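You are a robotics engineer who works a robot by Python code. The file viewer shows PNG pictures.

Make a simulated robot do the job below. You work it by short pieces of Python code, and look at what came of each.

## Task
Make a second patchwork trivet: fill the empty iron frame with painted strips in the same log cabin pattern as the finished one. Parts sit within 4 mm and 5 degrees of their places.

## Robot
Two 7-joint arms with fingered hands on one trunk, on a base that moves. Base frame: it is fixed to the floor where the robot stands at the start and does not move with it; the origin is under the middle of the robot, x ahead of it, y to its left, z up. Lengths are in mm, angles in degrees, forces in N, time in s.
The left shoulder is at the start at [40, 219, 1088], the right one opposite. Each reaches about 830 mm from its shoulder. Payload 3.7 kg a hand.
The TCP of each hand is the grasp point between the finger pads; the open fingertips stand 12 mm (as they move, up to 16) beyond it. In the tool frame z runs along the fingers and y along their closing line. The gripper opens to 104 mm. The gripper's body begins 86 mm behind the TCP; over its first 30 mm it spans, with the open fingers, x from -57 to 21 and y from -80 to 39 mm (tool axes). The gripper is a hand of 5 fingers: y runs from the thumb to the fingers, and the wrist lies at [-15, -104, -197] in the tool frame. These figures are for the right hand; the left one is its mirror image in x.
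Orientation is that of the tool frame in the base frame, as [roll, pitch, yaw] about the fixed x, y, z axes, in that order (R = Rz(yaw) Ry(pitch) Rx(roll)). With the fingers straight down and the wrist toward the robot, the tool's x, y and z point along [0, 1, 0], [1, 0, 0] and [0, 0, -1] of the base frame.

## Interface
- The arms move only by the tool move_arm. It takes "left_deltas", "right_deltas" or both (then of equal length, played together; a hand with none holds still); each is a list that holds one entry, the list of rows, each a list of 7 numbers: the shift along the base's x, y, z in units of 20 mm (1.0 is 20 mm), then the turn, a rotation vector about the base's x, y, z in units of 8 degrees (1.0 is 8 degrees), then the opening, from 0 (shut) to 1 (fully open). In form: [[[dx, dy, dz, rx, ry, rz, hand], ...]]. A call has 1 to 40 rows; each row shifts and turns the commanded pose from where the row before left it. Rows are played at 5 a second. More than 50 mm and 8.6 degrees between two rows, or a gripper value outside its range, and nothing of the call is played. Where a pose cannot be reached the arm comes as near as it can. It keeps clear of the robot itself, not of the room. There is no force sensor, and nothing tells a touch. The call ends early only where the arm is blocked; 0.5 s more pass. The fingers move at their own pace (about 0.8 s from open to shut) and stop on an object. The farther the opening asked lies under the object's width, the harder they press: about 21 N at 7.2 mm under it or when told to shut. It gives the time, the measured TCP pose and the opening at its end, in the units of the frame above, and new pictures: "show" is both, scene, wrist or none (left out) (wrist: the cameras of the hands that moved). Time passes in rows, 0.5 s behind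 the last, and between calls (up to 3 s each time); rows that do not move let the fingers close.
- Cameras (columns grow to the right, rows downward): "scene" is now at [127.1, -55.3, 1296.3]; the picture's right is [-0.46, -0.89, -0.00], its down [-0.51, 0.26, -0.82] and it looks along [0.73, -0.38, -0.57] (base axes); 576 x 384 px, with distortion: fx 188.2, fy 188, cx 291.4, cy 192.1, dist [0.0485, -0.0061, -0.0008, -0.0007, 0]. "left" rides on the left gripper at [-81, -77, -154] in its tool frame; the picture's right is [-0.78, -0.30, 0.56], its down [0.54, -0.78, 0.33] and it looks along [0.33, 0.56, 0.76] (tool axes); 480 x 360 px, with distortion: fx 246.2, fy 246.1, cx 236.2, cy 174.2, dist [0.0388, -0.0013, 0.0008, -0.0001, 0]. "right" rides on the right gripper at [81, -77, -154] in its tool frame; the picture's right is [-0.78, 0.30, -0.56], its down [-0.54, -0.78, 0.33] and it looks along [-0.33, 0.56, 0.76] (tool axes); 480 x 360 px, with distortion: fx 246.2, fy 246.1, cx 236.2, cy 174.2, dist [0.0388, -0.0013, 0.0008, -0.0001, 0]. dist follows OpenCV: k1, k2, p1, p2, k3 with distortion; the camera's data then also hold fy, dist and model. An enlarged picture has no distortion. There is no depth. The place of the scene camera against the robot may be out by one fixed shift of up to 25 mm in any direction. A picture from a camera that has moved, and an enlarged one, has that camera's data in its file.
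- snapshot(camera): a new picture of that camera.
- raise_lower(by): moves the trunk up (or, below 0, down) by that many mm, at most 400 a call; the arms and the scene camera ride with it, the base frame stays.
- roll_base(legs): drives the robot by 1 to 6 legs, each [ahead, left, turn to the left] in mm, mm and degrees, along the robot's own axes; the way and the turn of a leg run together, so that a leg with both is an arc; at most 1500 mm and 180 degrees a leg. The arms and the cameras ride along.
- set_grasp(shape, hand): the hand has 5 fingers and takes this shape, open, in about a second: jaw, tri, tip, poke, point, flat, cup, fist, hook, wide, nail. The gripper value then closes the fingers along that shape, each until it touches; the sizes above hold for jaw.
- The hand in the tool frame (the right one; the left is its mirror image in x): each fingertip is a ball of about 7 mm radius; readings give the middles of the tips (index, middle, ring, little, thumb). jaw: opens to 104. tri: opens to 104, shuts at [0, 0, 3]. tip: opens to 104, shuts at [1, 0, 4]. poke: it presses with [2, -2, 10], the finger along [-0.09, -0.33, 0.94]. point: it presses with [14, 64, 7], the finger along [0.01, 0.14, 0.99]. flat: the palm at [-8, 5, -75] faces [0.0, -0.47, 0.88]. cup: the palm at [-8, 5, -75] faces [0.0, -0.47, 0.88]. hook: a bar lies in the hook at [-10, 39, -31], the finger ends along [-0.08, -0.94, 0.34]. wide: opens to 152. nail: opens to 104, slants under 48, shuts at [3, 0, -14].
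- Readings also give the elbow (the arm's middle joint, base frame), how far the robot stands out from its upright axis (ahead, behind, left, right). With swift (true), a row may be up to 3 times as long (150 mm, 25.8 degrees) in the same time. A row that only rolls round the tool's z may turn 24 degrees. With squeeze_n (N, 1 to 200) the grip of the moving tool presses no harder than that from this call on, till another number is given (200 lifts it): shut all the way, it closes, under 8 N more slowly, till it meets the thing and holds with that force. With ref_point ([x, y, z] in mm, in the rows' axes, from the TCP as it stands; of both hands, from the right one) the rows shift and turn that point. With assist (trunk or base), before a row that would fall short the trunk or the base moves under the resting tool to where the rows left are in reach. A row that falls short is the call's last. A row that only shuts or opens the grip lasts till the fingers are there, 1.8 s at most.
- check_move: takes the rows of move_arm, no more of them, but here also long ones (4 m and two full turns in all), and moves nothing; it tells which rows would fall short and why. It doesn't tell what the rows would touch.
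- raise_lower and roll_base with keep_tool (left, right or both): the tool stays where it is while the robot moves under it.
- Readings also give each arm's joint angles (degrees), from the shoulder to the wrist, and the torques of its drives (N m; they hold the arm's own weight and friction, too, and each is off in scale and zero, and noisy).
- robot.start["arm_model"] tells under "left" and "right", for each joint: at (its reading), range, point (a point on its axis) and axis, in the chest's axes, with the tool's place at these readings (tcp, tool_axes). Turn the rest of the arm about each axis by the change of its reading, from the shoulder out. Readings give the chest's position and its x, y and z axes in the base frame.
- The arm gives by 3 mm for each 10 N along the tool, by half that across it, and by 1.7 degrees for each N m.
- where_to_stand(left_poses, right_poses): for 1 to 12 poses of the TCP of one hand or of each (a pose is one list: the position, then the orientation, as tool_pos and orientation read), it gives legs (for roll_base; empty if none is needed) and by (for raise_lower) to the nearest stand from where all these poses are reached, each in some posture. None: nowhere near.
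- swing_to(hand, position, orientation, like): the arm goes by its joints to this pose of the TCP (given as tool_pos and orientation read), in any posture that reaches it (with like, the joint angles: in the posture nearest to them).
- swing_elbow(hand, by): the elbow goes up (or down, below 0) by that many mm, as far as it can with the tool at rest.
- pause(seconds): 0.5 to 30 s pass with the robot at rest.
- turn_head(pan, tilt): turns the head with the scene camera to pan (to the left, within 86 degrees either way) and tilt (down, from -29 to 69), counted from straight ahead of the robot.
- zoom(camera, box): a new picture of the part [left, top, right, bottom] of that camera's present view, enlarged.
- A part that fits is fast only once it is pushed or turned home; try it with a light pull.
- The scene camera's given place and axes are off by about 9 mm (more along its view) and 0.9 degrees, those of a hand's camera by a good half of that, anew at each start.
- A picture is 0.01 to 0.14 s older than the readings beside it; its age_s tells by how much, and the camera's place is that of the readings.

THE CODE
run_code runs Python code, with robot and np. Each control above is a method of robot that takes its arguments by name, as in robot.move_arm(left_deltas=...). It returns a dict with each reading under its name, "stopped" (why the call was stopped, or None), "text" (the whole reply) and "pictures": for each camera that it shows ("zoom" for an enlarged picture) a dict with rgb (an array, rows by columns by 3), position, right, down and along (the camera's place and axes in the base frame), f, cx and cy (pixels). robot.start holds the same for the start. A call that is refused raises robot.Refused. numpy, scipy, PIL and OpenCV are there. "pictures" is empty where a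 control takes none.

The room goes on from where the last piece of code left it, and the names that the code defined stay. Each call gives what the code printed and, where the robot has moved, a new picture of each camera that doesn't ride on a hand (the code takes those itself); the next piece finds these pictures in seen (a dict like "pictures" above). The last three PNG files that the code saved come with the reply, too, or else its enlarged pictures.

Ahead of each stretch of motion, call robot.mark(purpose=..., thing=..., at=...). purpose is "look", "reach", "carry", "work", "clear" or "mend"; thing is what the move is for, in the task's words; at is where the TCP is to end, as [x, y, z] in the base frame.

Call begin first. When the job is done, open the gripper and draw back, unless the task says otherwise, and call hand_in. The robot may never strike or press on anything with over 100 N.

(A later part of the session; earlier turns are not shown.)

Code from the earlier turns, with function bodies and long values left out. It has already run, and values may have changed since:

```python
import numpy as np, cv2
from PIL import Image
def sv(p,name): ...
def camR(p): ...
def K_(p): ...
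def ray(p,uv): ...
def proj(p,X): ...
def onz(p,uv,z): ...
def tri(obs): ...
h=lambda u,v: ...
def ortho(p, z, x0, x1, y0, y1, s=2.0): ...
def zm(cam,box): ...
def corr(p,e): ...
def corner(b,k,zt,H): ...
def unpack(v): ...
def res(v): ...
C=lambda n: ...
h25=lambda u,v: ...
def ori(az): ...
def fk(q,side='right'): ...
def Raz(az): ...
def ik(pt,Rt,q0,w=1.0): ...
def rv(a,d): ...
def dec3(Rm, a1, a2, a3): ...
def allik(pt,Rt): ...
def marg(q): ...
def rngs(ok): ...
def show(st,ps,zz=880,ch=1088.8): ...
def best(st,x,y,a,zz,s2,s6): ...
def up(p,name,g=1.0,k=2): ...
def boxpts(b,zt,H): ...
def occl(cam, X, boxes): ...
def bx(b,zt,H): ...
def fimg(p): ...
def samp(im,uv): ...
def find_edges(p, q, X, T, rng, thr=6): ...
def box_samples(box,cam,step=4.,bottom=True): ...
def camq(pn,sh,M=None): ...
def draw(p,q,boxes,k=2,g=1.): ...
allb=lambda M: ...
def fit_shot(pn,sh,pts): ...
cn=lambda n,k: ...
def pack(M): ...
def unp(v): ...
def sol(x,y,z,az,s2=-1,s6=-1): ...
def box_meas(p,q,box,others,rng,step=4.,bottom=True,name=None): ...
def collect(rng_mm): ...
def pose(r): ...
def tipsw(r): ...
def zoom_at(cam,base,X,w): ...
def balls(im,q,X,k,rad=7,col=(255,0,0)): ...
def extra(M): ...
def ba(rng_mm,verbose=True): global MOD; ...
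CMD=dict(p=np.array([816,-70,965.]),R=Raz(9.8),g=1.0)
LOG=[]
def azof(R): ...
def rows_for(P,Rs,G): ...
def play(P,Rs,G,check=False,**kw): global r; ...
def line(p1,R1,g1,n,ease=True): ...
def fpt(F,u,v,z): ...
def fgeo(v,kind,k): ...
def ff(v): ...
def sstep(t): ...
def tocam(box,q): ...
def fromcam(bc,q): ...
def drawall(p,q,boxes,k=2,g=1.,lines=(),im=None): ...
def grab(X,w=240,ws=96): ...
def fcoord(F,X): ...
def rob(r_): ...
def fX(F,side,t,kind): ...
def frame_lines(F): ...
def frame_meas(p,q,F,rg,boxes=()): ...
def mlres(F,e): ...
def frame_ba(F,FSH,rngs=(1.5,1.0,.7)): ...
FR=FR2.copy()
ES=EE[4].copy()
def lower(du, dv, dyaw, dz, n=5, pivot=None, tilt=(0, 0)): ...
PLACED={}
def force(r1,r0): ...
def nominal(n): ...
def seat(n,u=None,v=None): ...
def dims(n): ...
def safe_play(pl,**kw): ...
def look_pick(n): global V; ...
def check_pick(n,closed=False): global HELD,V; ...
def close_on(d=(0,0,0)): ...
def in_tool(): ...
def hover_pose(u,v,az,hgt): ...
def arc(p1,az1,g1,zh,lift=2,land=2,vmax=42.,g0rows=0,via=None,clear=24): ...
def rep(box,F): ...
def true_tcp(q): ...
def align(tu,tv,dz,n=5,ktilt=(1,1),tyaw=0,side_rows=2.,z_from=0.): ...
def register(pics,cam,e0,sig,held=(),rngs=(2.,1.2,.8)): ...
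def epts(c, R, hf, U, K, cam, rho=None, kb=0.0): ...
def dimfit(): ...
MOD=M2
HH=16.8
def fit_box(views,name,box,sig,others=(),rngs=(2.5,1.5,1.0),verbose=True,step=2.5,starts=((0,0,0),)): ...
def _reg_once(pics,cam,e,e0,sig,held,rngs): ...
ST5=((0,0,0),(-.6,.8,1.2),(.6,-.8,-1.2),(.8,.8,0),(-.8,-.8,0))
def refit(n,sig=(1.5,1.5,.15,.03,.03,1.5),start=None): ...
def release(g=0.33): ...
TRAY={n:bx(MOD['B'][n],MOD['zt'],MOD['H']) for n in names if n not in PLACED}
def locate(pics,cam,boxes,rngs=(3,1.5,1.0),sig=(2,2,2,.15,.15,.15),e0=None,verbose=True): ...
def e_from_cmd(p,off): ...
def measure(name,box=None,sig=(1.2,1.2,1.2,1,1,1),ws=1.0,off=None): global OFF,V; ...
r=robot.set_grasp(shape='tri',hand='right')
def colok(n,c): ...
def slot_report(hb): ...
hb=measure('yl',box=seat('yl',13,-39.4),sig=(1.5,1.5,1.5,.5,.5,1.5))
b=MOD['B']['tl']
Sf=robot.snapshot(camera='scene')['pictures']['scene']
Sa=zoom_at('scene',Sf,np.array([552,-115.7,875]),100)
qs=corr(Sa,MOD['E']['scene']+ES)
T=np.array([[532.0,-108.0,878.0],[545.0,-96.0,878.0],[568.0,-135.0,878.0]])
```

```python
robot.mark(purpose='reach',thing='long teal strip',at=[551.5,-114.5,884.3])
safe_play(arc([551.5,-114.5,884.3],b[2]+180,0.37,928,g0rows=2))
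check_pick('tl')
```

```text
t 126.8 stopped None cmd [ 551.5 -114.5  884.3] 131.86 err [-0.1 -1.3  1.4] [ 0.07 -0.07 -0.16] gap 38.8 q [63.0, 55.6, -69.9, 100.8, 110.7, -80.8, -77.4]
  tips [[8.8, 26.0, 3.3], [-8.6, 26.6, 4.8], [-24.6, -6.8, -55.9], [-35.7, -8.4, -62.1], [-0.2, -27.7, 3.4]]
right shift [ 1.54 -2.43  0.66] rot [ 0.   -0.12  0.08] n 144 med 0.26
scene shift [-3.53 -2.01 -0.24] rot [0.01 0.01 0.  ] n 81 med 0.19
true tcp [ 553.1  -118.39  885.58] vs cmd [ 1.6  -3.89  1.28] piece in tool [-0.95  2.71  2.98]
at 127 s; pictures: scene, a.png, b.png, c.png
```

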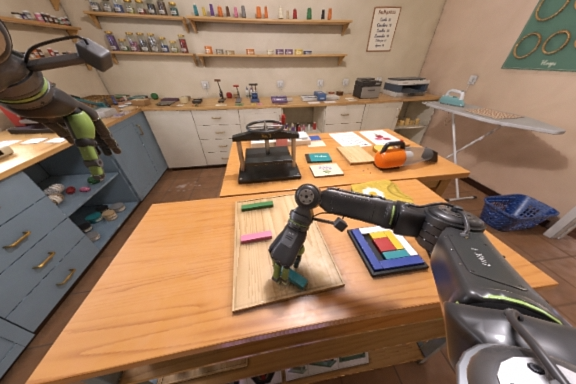

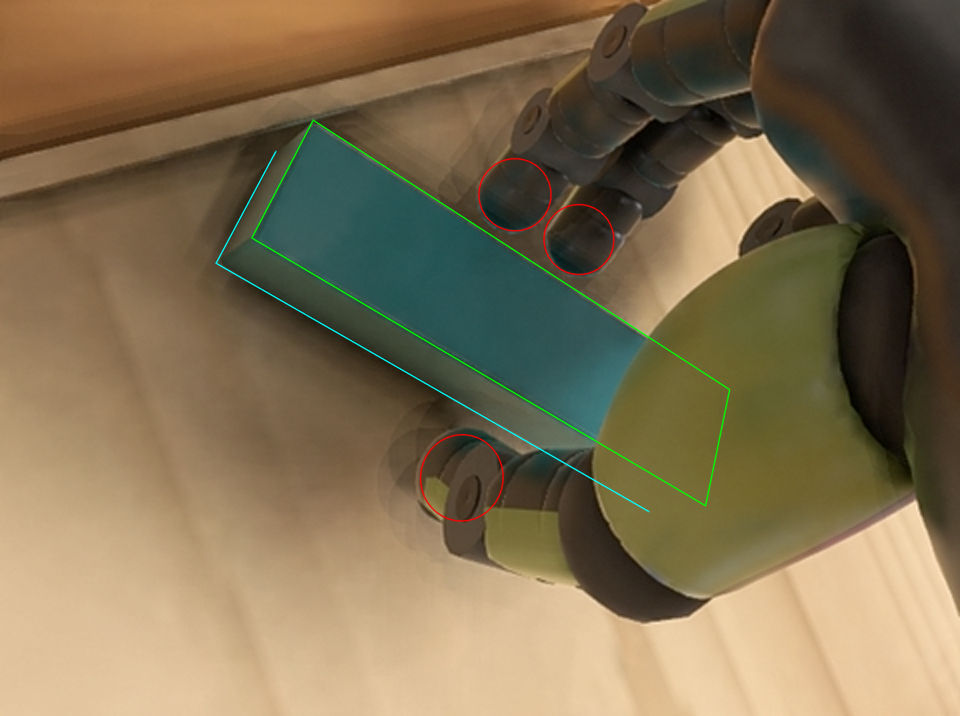

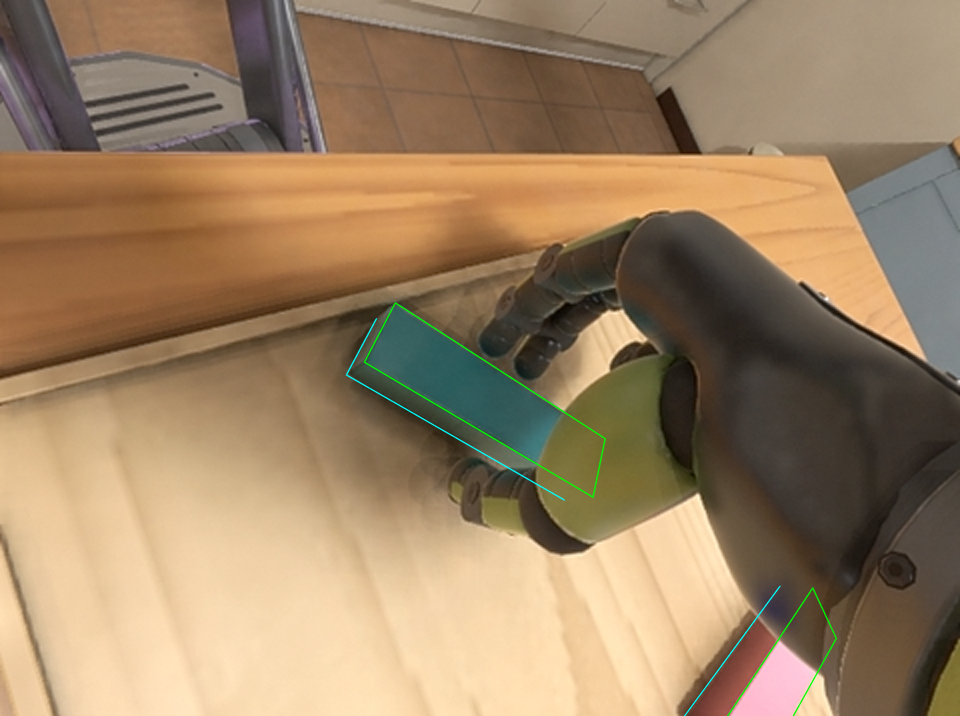

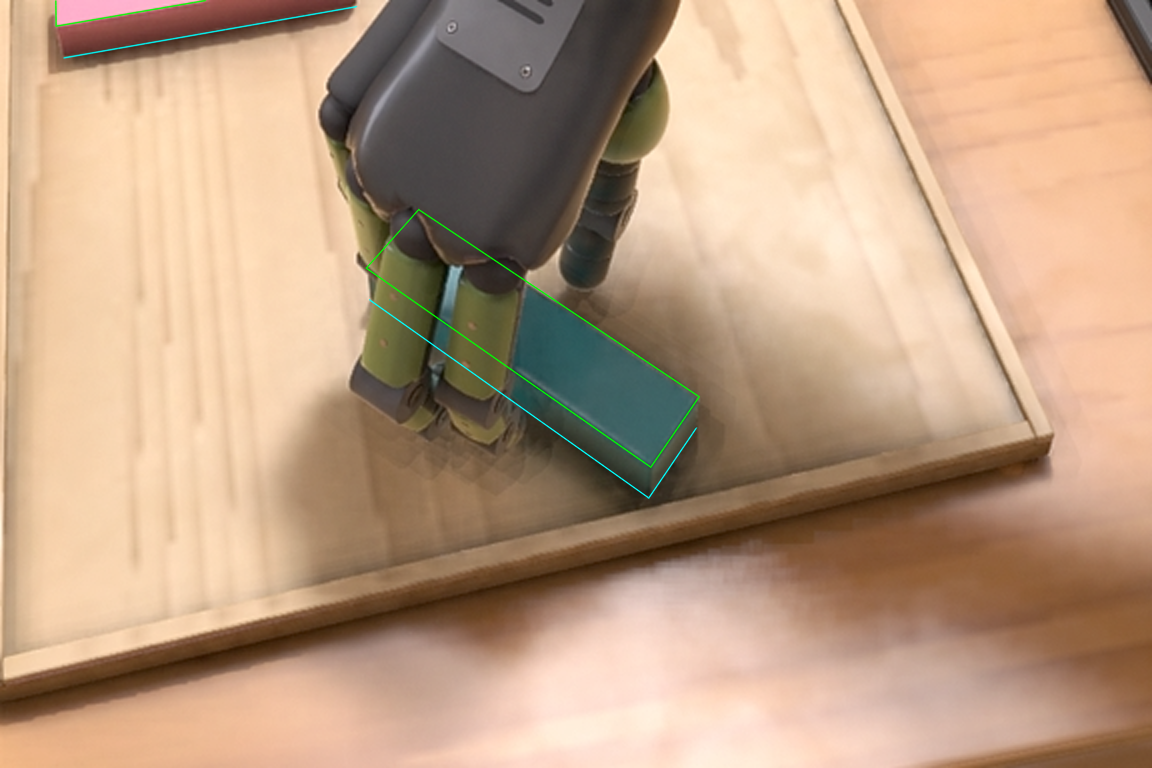

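```python
close_on(CMD['R']@np.array([-0.5,3.4,0.5]))
check_pick('tl',True)
print(in_tool())
Sf=V['Sf'];Sz=zoom_at('scene',Sf,fpt(FR,0,0,FR[3]+5),96)
es=register([Sz],'scene',ES,[1.5,1.5,1.5,.06,.06,.06]) if True else None
qz=corr(Sz,MOD['E']['scene']+es)
Image.fromarray(drawall(Sz,qz,list(PLACED.values()),2,.6,frame_lines(FR))).save('d.png')
for n in PLACED: print(n,end=' ');rep(PLACED[n],FR)
```

```text
t 128.8 stopped None cmd [ 549.6  -111.63  883.8 ] 131.86 err [-0.4  -1.77  1.4 ] [-0.01 -0.14 -0.26] gap 20.8 q [62.9, 55.5, -69.9, 101.4, 110.5, -80.5, -76.8]
  tips [[9.5, 17.4, 3.8], [-8.1, 17.5, 4.0], [-25.2, -7.0, -60.2], [-35.9, -8.8, -65.7], [-0.2, -18.8, 2.1]]
right shift [1.27 0.01 0.89] rot [ 0.02 -0.05 -0.03] n 29 med 0.28
scene shift [-3.73 -2.17 -0.13] rot [ 0.01  0.01 -0.  ] n 32 med 0.1
tl d [-1.78  0.77  1.28 -0.76  0.7  -0.54] sd [0.08 0.07 0.09 0.33 0.3  0.11] n [78, 76] med 0.51 [74]
true tcp [ 550.61 -113.79  885.37] vs cmd [ 1.01 -2.16  1.57] piece in tool [ 1.08 -0.61  1.49]
(array([ 1.08, -0.61,  9.89]), np.float64(-0.5348705731657333))
scene shift [-2.58 -2.65 -1.39] rot [-0.03 -0.02 -0.05] sd [0.42 0.57 0.36] n 461 med 0.37 scores [290. 291. 198. 290. 289.]
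ws u,v [65.46 -0.6 ] bottom over floor 0.02 tilt u, tilt v, yaw [-0.   -0.   -0.16]
bs u,v [-65.2  -12.94] bottom over floor 0.23 tilt u, tilt v, yaw [-0.01 -0.01  0.06]
ys u,v [40.3  -0.75] bottom over floor 0.0 tilt u, tilt v, yaw [-0.  0.  0.]
ts u,v [-39.45 -13.19] bottom over floor 0.0 tilt u, tilt v, yaw [-0.01 -0.    0.05]
rd u,v [ 1.2 -0.1] bottom over floor 0.0 tilt u, tilt v, yaw [-0.  0.  0.]
wl u,v [ 13.5  -65.62] bottom over floor -0.04 tilt u, tilt v, yaw [ 0.   -0.01  0.03]
bl u,v [ 0.1  65.05] bottom over floor 0.0 tilt u, tilt v, yaw [-0.  0.  0.]
yl u,v [ 13.84 -39.66] bottom over floor 0.05 tilt u, tilt v, yaw [-0.2  -0.35 -0.51]
at 129 s; pictures: scene, b.png, c.png, d.png
```

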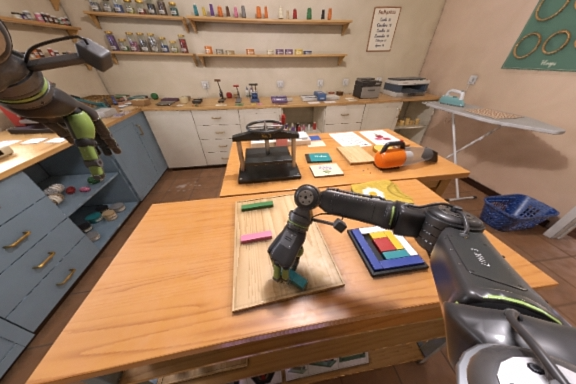

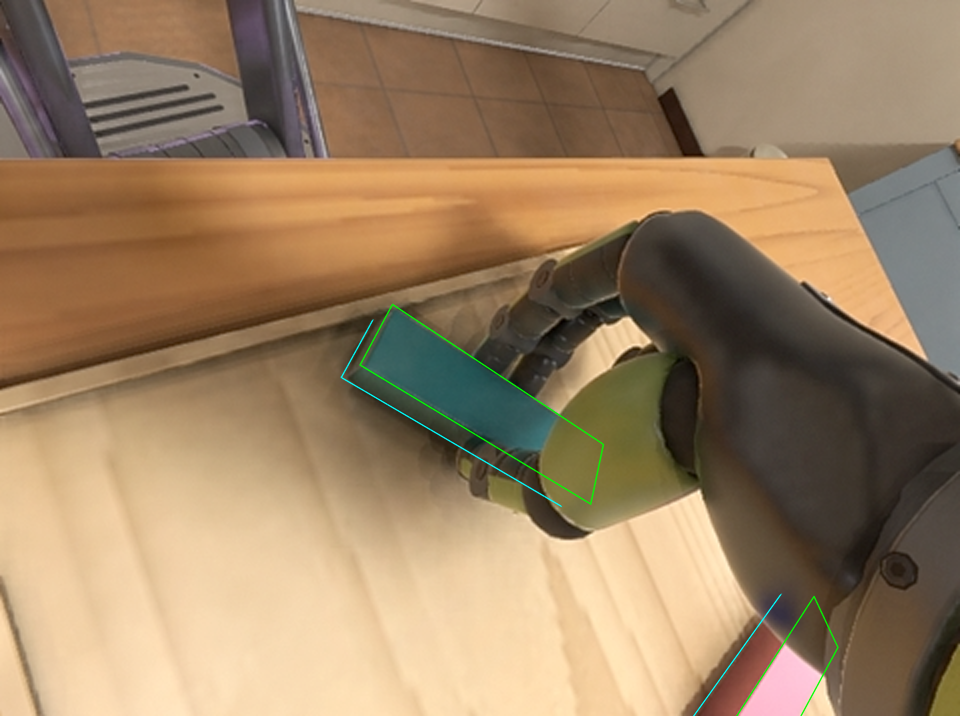

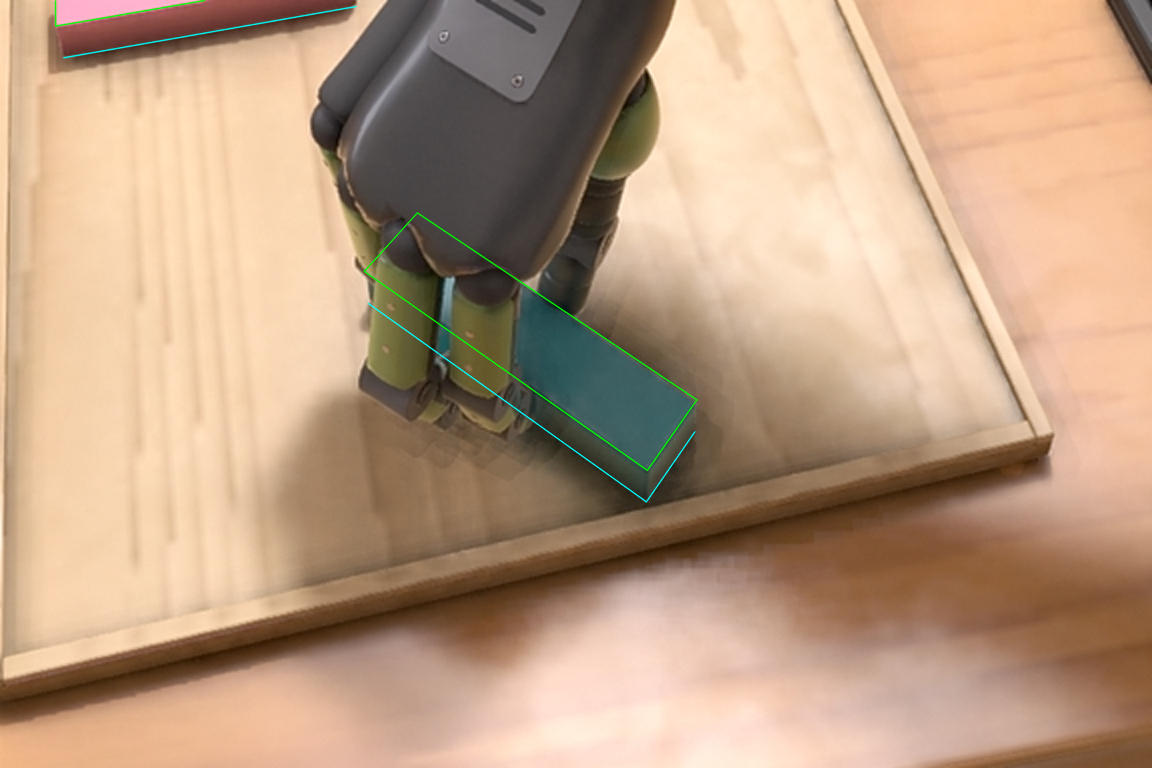

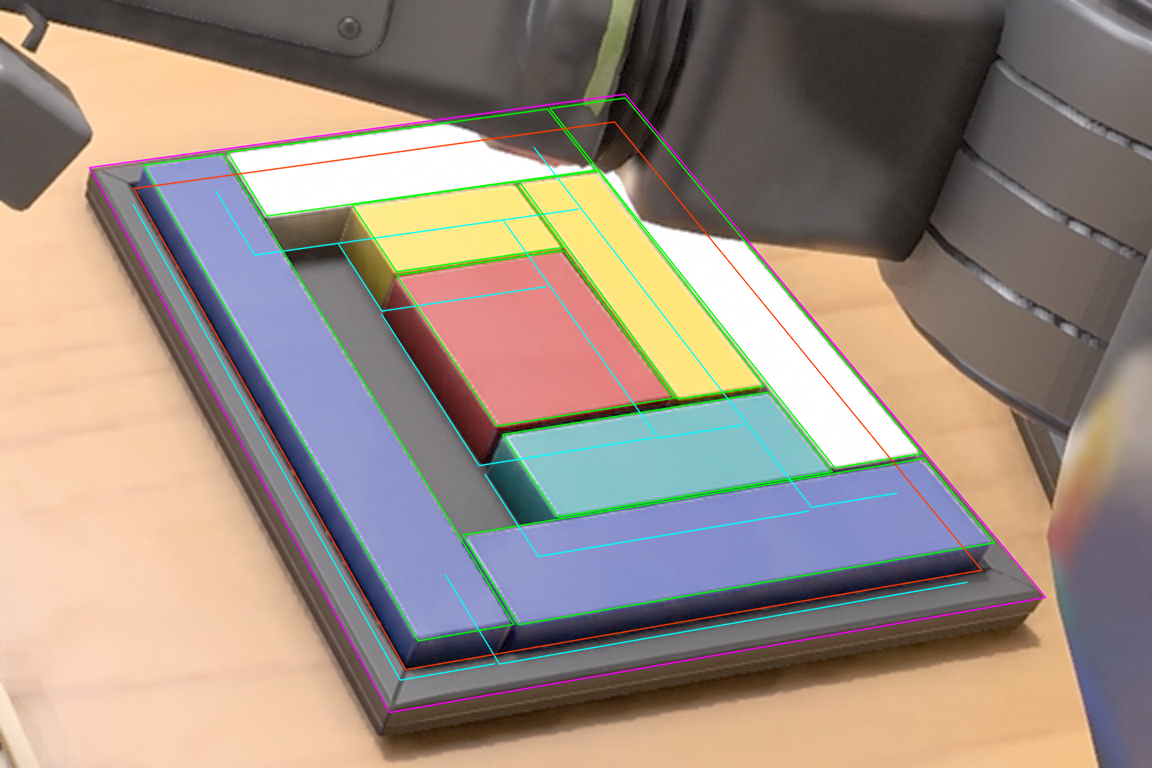

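```python
Wf,Wa,Sa=V['Wf'],V['Wa'],V['Sa']
e0=e_from_cmd(Wf,np.array([1.6,-3.89,1.28]));qa=corr(Wa,MOD['E']['right']+e0);qs=V['qs']
bb=(TRAY['tl'][0],TRAY['tl'][1],np.array([*dims('tl'),HH])/2)
bb=fit_box([(Wa,qa,1),(Sa,qs,1)],'tl',bb,[2,2,.4,.7,.7,2],[TRAY[o] for o in TRAY if o!='tl'],starts=ST5)
tcp=true_tcp(qa);print(tcp,CMD['R'].T@(bb[0]+[0,0,HH/2]-tcp))
HELD=tocam(bb,qa);print(in_tool())
T=tcp+np.array(r['right_fingertips'])@CMD['R'].T
Image.fromarray(balls(drawall(Wa,qa,[bb],2,.8),qa,T[[0,1,4]],2)).save('a.png')
p,a=hover_pose(0.1,39.1+3.5,90,20.5);print(p,a)
print(play(*arc(p,a,0.0,934,land=1,clear=6),check=True)['text'])
```

```text
tl d [-0.72  0.38 -0.35 -0.5   0.11 -0.56] sd [0.08 0.07 0.08 0.33 0.28 0.1 ] n [80, 73] med 0.43 [88, 88, 87, 86, 87]
[ 551.2  -115.52  885.08] [-0.17  0.07  2.83]
(array([ 1.08, -0.61,  9.89]), np.float64(-0.5348705731657333))
[ 591.47 -393.61  901.9 ] 88.47929957890115
every row is in reach
right fingertips at the last pose, as now bent (base frame): [[583.0, -378.0, 899.0], [600.0, -379.0, 899.0], [617.0, -403.0, 963.0], [628.0, -405.0, 969.0], [591.0, -414.0, 900.0]]
at 129 s; pictures: scene, a.png
```

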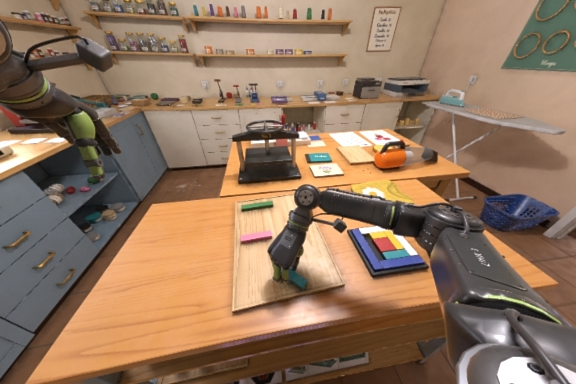

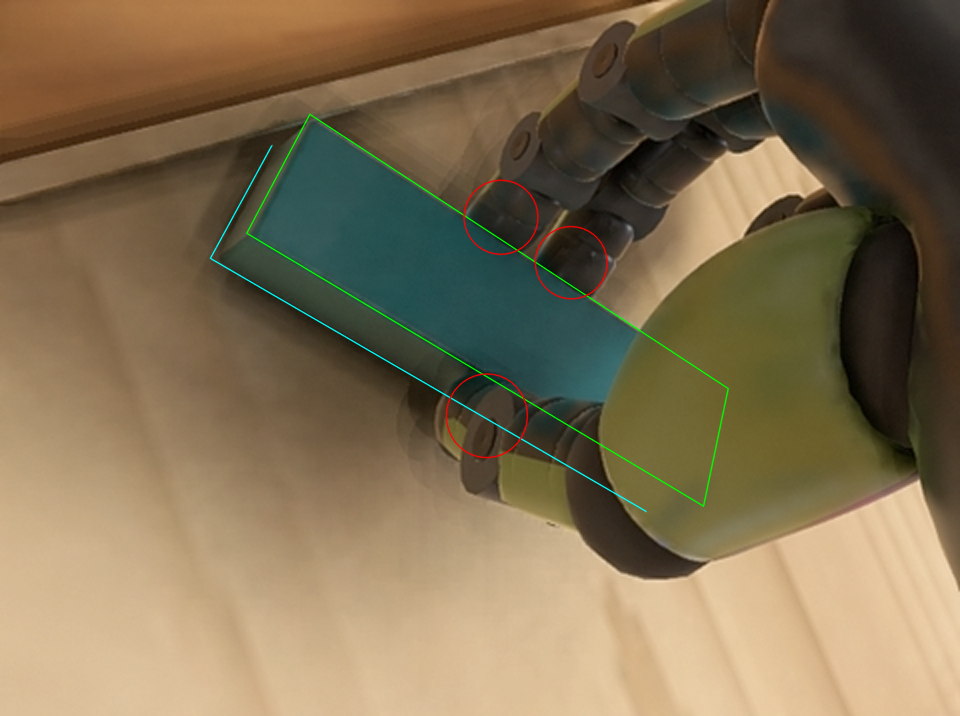

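```python
V.update(bb=bb,tcp=tcp,qa=qa);print(in_tool())
p,a=hover_pose(0.1,39.1+3.5,90,20.5);print(p,a)
robot.mark(purpose='carry',thing='long teal strip',at=[float(p[0]),float(p[1]),894.3])
safe_play(arc(p,a,0.0,934,land=1,clear=6))
R_HOVER=r
hb=measure('tl',sig=(1.2,1.2,1.2,1.5,1.5,1.5),off=[0,-3.3,.5]);slot_report(hb)
```

```text
(array([-0.17,  0.07, 11.23]), np.float64(-0.5634943174597424))
[ 590.21 -394.26  903.25] 88.50792332319516
t 132.1 stopped None cmd [ 590.21 -394.26  903.25] 88.51 err [ 1.09 -1.74  0.45] [ 0.1  -0.    0.09] gap 20.9 q [53.3, 91.0, -66.4, 85.5, 129.8, -73.3, -89.7]
  tips [[8.8, 15.9, 4.2], [-8.1, 17.5, 4.0], [-24.8, -4.6, -65.2], [-37.4, -5.9, -69.8], [-0.1, -20.2, 3.0]]
right shift [-0.29 -1.93 -0.89] rot [ 0.06  0.16 -0.13] sd [0.21 0.18 0.08] n 301 med 0.42 scores [179. 164. 111. 139. 145. 151.  99. 164.  83. 179. 154.]
scene shift [-2.84 -2.41 -1.36] rot [-0.02 -0.01 -0.05] sd [0.4  0.57 0.44] n 353 med 0.37 scores [217. 218. 158. 159. 217.]
  by grip: u,v [ 0.58 39.47] bottom over floor 20.77 tilt u, tilt v, yaw [-0.12  0.41  0.37]
tl d [ 0.84 -0.76  0.5  -1.3   0.44  0.36] sd [0.07 0.04 0.06 0.39 0.11 0.07] n [77, 82, 83] med 0.39 [153, 152, 153, 152, 154]
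  fitted: u,v [ 1.45 38.75] bottom over floor 21.28 tilt u, tilt v, yaw [-1.44  0.79  0.73]
true tcp - cmd [ 0.37 -3.18  0.27]
bottom corners (u,v,over tops)
 [[-50.    25.4    5.52]
 [-50.32  50.39   4.9 ]
 [ 52.98  26.68   4.06]
 [ 52.66  51.67   3.44]]
at 132 s; pictures: scene, a.png, b.png, c.png
```

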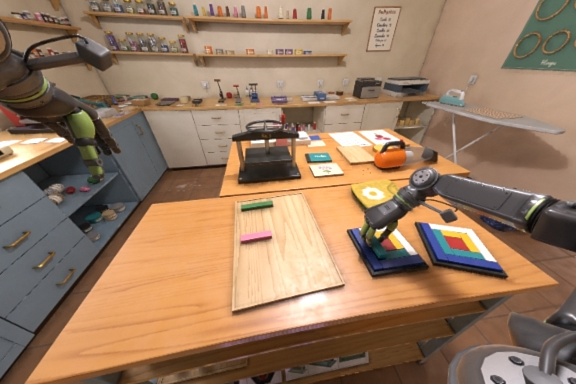

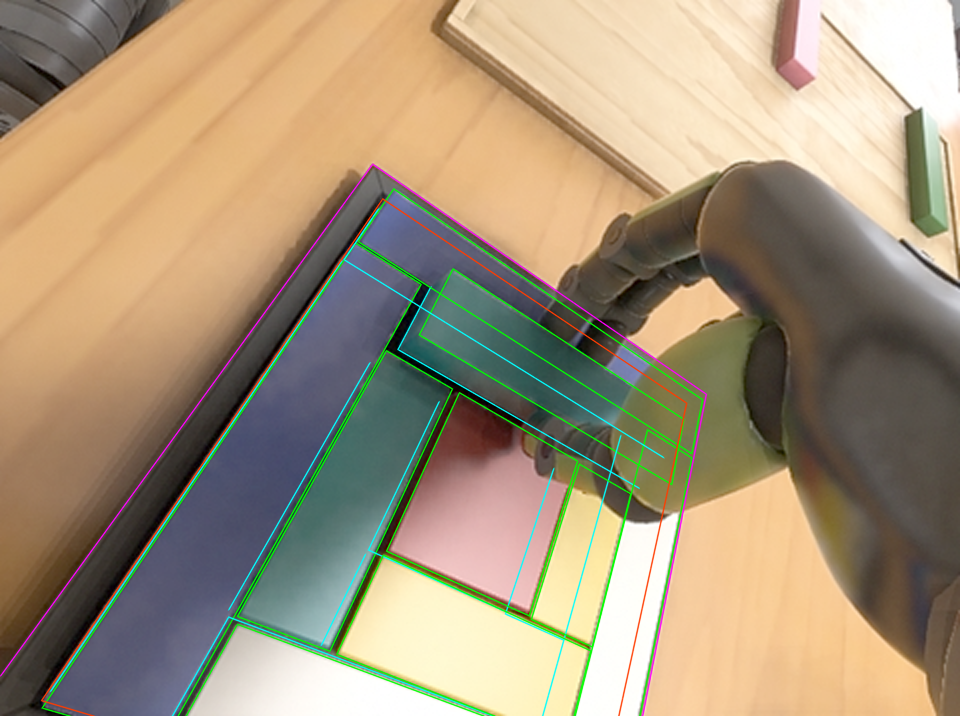

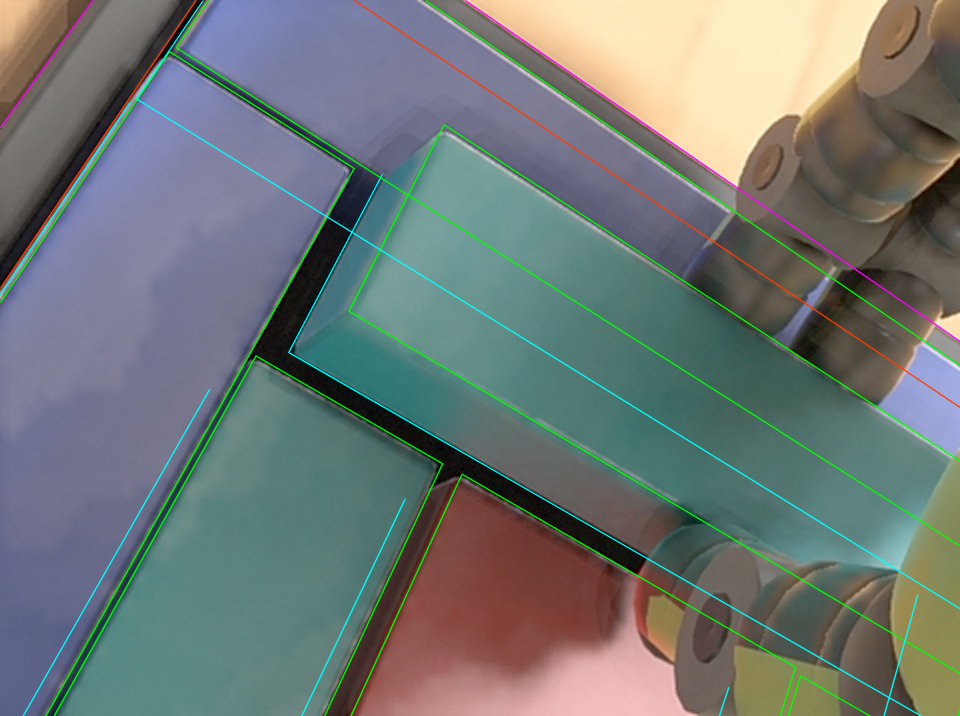

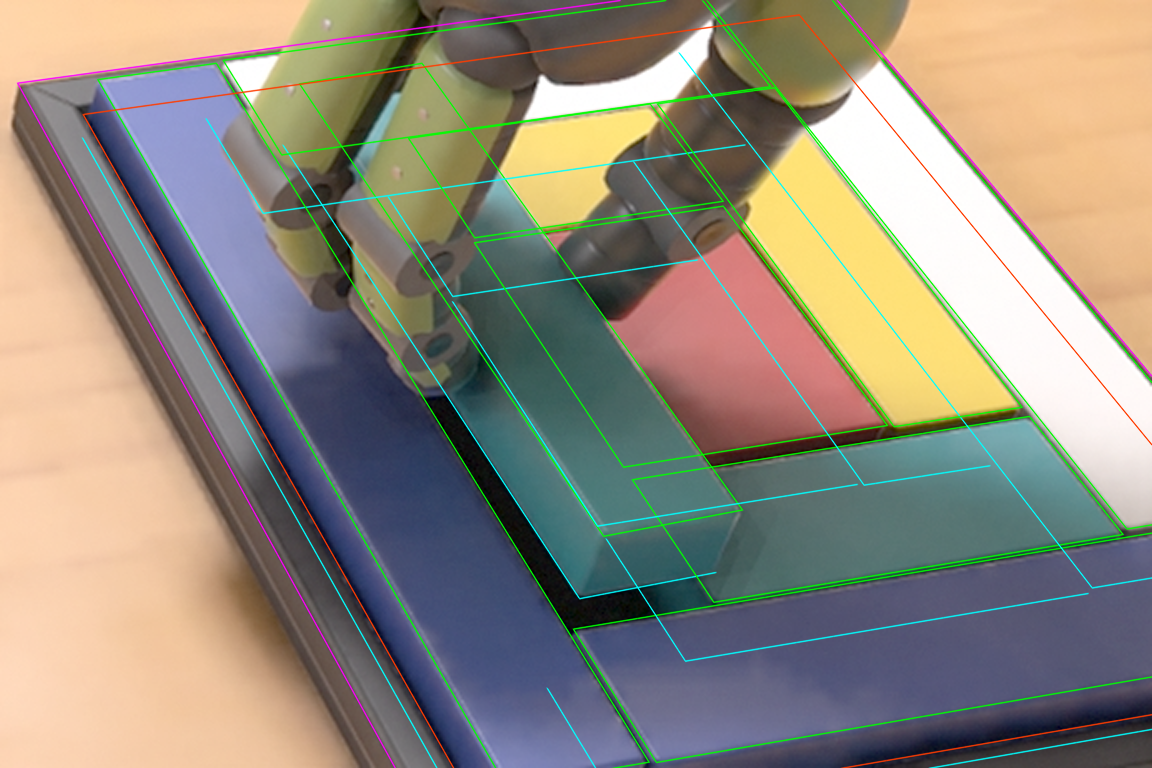

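```python
HELD=tocam(hb,V['qa'])
play(*align(0.1,39.15,-3.3,n=3,ktilt=(0,0.7),tyaw=0.05,side_rows=2.))
force(r,R_HOVER)
hb=measure('tl');slot_report(hb)
```

```text
u,v [ 1.45 38.75] bottom over floor 21.28 tilt u, tilt v, yaw [-1.44  0.79  0.73]
true tcp - cmd [ 0.37 -3.18  0.27] shift [-1.43  0.47  0.  ] turn [-0.02 -0.56 -0.68]
t 132.9 stopped None cmd [ 588.78 -393.79  899.95] 87.82 err [-0.38 -2.11  3.65] [0.01 0.26 0.18] gap 20.8 q [52.8, 91.7, -66.9, 86.4, 130.2, -71.8, -89.9]
  tips [[8.9, 17.1, 3.9], [-8.1, 17.5, 4.0], [-24.8, -4.6, -65.2], [-37.4, -5.9, -69.8], [0.0, -19.0, 3.0]]
dtau [-0.8  -0.54 -0.14 -0.84  0.    0.12 -0.1 ] force on hand [-0.77  0.08  1.05]
right shift [-0.1  -1.95  0.41] rot [ 0.14  0.02 -0.03] sd [0.22 0.2  0.1 ] n 261 med 0.35 scores [139.  91.  84. 144. 168.  86. 107. 151.  84. 139. 143.]
scene shift [-2.85 -2.42 -1.49] rot [ 0.   -0.   -0.05] sd [0.41 0.58 0.43] n 353 med 0.36 scores [214. 217. 148. 159. 161.]
  by grip: u,v [-0.79 37.88] bottom over floor 20.2 tilt u, tilt v, yaw [-1.47  0.48  0.17]
tl d [-0.02  0.27 -0.47 -0.39 -0.59  0.29] sd [0.07 0.04 0.06 0.38 0.11 0.07] n [76, 82, 81] med 0.41 [147, 147, 147, 147, 147]
  fitted: u,v [-0.82 38.14] bottom over floor 19.74 tilt u, tilt v, yaw [-1.83 -0.14  0.45]
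true tcp - cmd [-0.53 -4.42  2.49]
bottom corners (u,v,over tops)
 [[-52.2   24.98   3.23]
 [-52.4   49.96   2.43]
 [ 50.8   25.79   3.45]
 [ 50.6   50.77   2.65]]
at 133 s; pictures: scene, a.png, b.png, c.png
```

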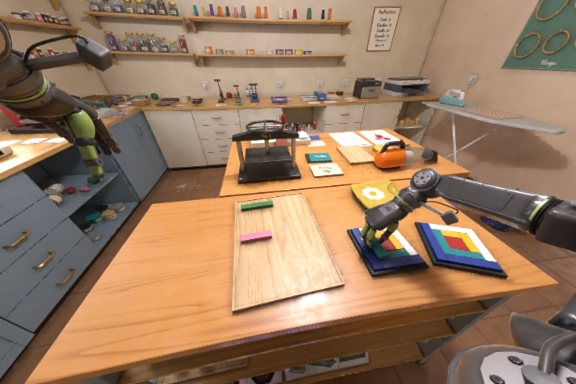

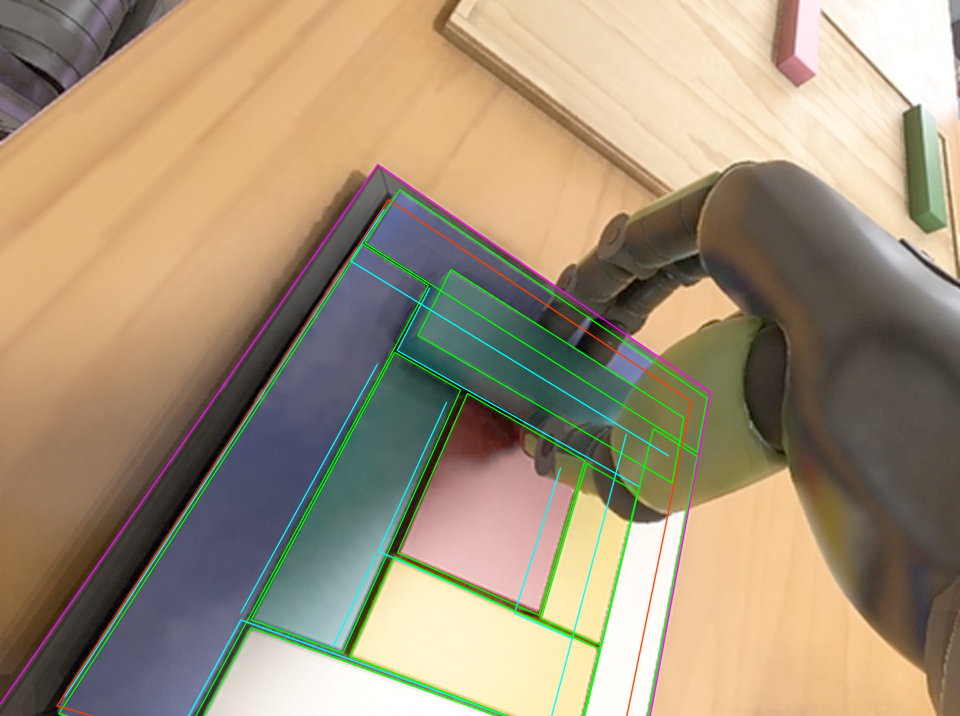

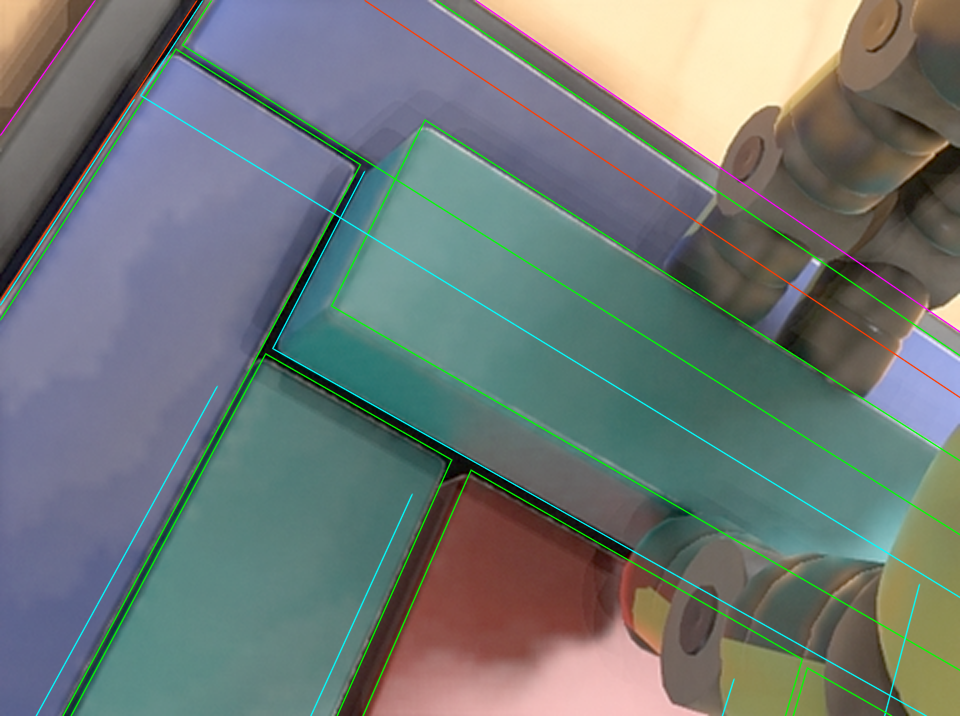

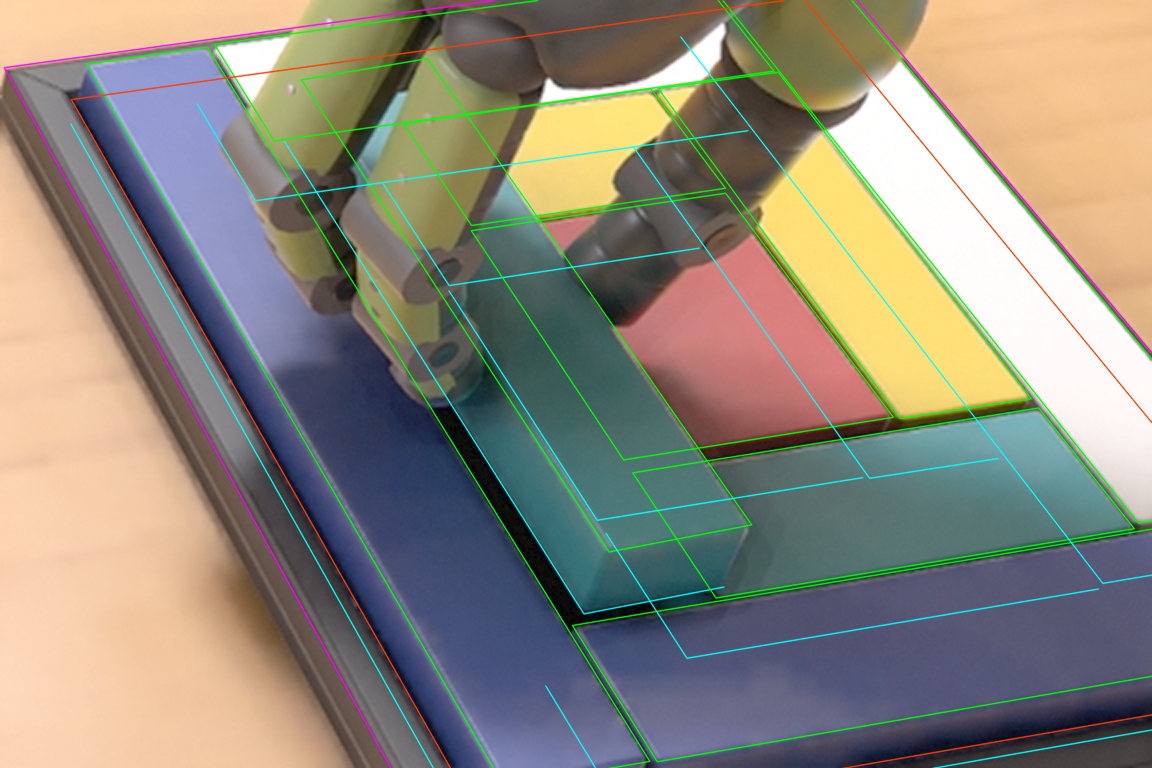

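```python
HELD=tocam(hb,V['qa'])
hb=measure('tl');slot_report(hb)
```

```text
right shift [-0.28 -1.48  0.19] rot [ 0.06  0.04 -0.08] sd [0.22 0.18 0.08] n 256 med 0.31 scores [182. 152. 106. 151. 143. 136. 106. 120.  83. 182. 181.]
scene shift [-2.84 -2.41 -1.49] rot [ 0.    0.   -0.05] sd [0.41 0.58 0.43] n 352 med 0.37 scores [159. 217. 145. 159. 160.]
  by grip: u,v [-0.81 38.39] bottom over floor 19.51 tilt u, tilt v, yaw [-1.9  -0.2   0.43]
tl d [-0.06 -0.11  0.25 -0.03  0.03  0.04] sd [0.07 0.04 0.06 0.38 0.11 0.07] n [73, 82, 78] med 0.38 [146, 146, 147, 146, 147]
  fitted: u,v [-0.86 38.28] bottom over floor 19.77 tilt u, tilt v, yaw [-1.93 -0.17  0.48]
true tcp - cmd [-0.52 -4.15  2.27]
bottom corners (u,v,over tops)
 [[-52.23  25.07   3.26]
 [-52.44  50.06   2.41]
 [ 50.76  25.94   3.53]
 [ 50.56  50.92   2.69]]
at 133 s; pictures: a.png, b.png, c.png
```

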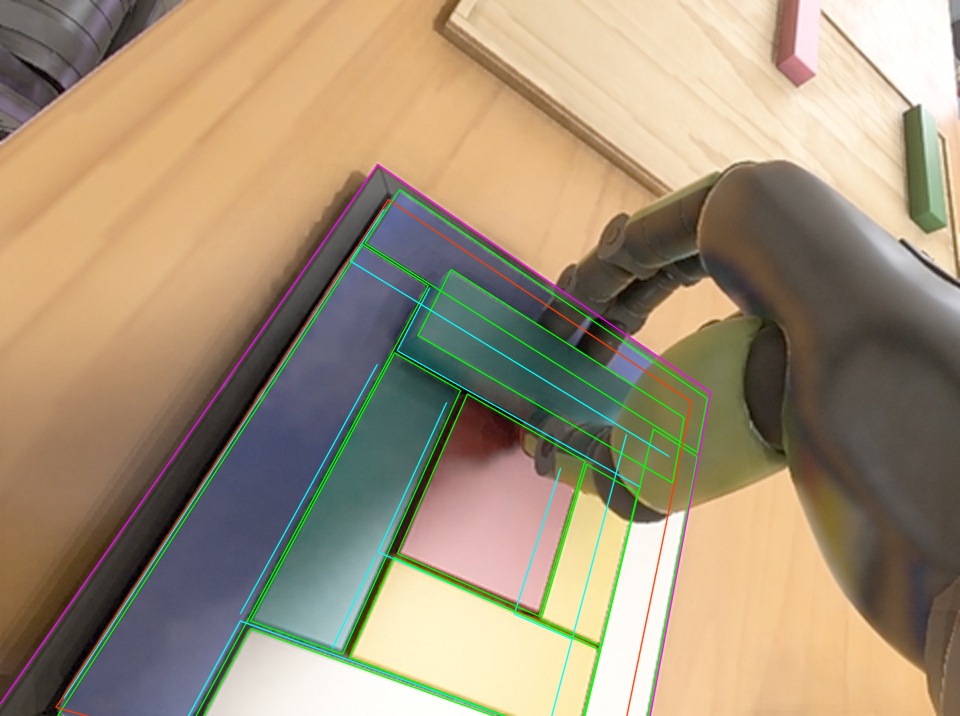

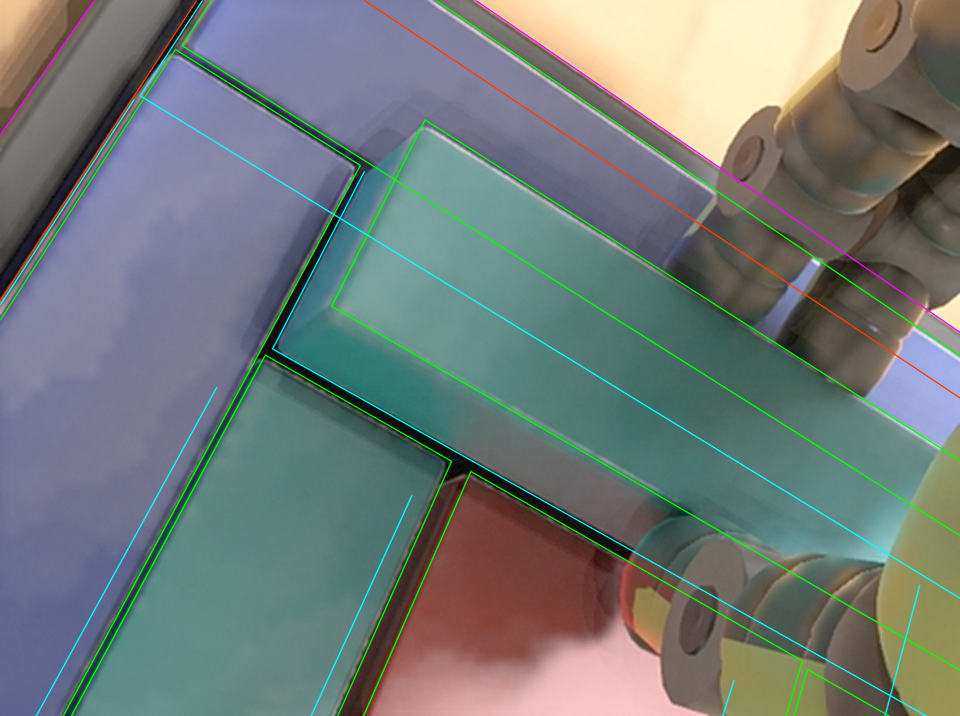

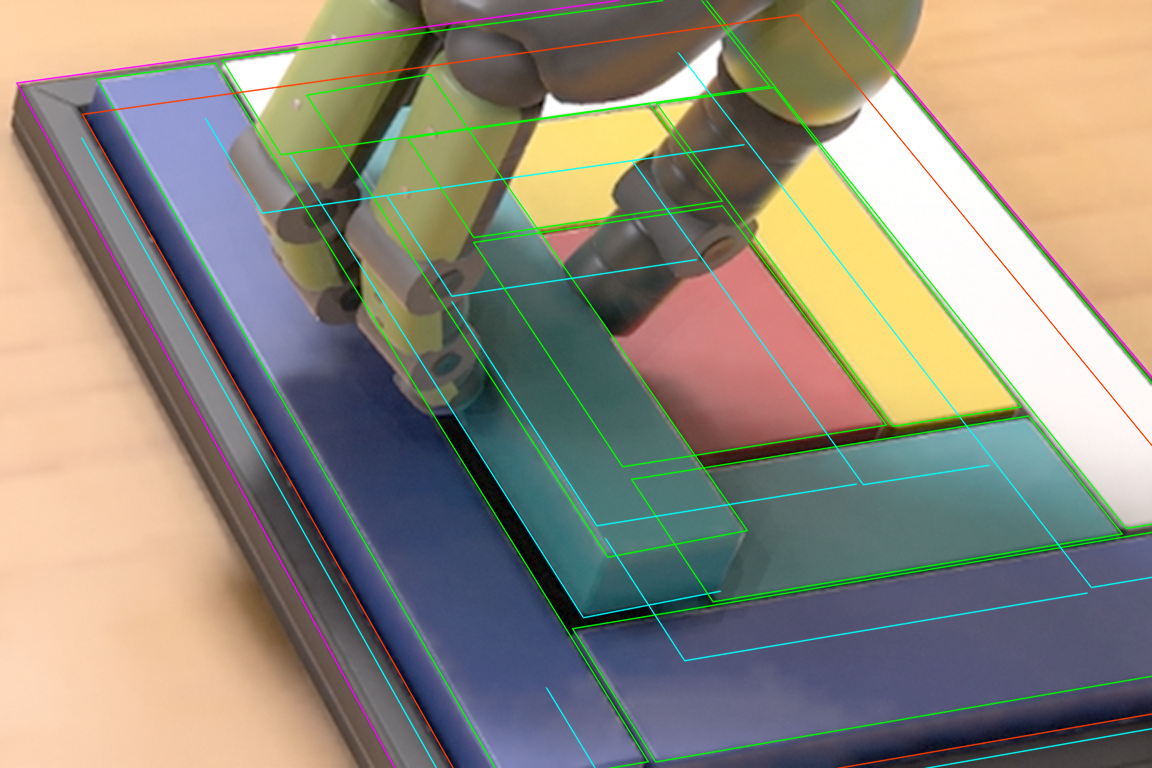

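```python
HELD=tocam(hb,V['qa'])
play(*align(0.0,39.25,-1.9,n=3,ktilt=(0,0),tyaw=0.1,side_rows=2.))
force(r,R_HOVER)
hb=measure('tl');slot_report(hb)
```

```text
u,v [-0.86 38.28] bottom over floor 19.77 tilt u, tilt v, yaw [-1.93 -0.17  0.48]
true tcp - cmd [-0.52 -4.15  2.27] shift [0.9  0.95 0.  ] turn [ 0.    0.   -0.38]
t 133.7 stopped None cmd [ 589.68 -392.85  898.05] 87.45 err [-0.08 -2.45  2.45] [0.01 0.26 0.05] gap 20.8 q [52.6, 91.5, -67.0, 86.4, 130.2, -71.2, -89.6]
  tips [[8.9, 17.1, 3.9], [-8.1, 17.5, 4.0], [-24.8, -4.6, -65.2], [-37.4, -5.9, -69.8], [0.0, -19.0, 3.0]]
dtau [-0.62 -0.62  0.04 -0.17 -0.05  0.14 -0.02] force on hand [-0.65 -0.31  1.09]
right shift [ 0.53 -3.29 -1.02] rot [ 0.06 -0.03 -0.07] sd [0.21 0.18 0.08] n 253 med 0.3 scores [179. 147. 110. 153. 140. 141. 100. 179.  85. 179. 179.]
scene shift [-2.7  -2.64 -1.56] rot [-0.01 -0.   -0.04] sd [0.43 0.57 0.43] n 349 med 0.33 scores [214. 215. 138. 121. 154.]
  by grip: u,v [ 0.16 39.46] bottom over floor 16.96 tilt u, tilt v, yaw [-1.86 -0.09 -0.02]
tl d [ 0.04 -0.02  0.1   0.07 -0.05  0.03] sd [0.07 0.04 0.06 0.38 0.11 0.07] n [73, 81, 74] med 0.35 [142, 142, 148, 142, 142]
  fitted: u,v [ 0.2  39.45] bottom over floor 17.07 tilt u, tilt v, yaw [-1.78 -0.14  0.01]
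true tcp - cmd [-0.34 -3.96  1.36]
bottom corners (u,v,over tops)
 [[-51.28  26.68   0.54]
 [-51.29  51.67  -0.24]
 [ 51.72  26.7    0.78]
 [ 51.71  51.69   0.  ]]
at 134 s; pictures: scene, a.png, b.png, c.png
```

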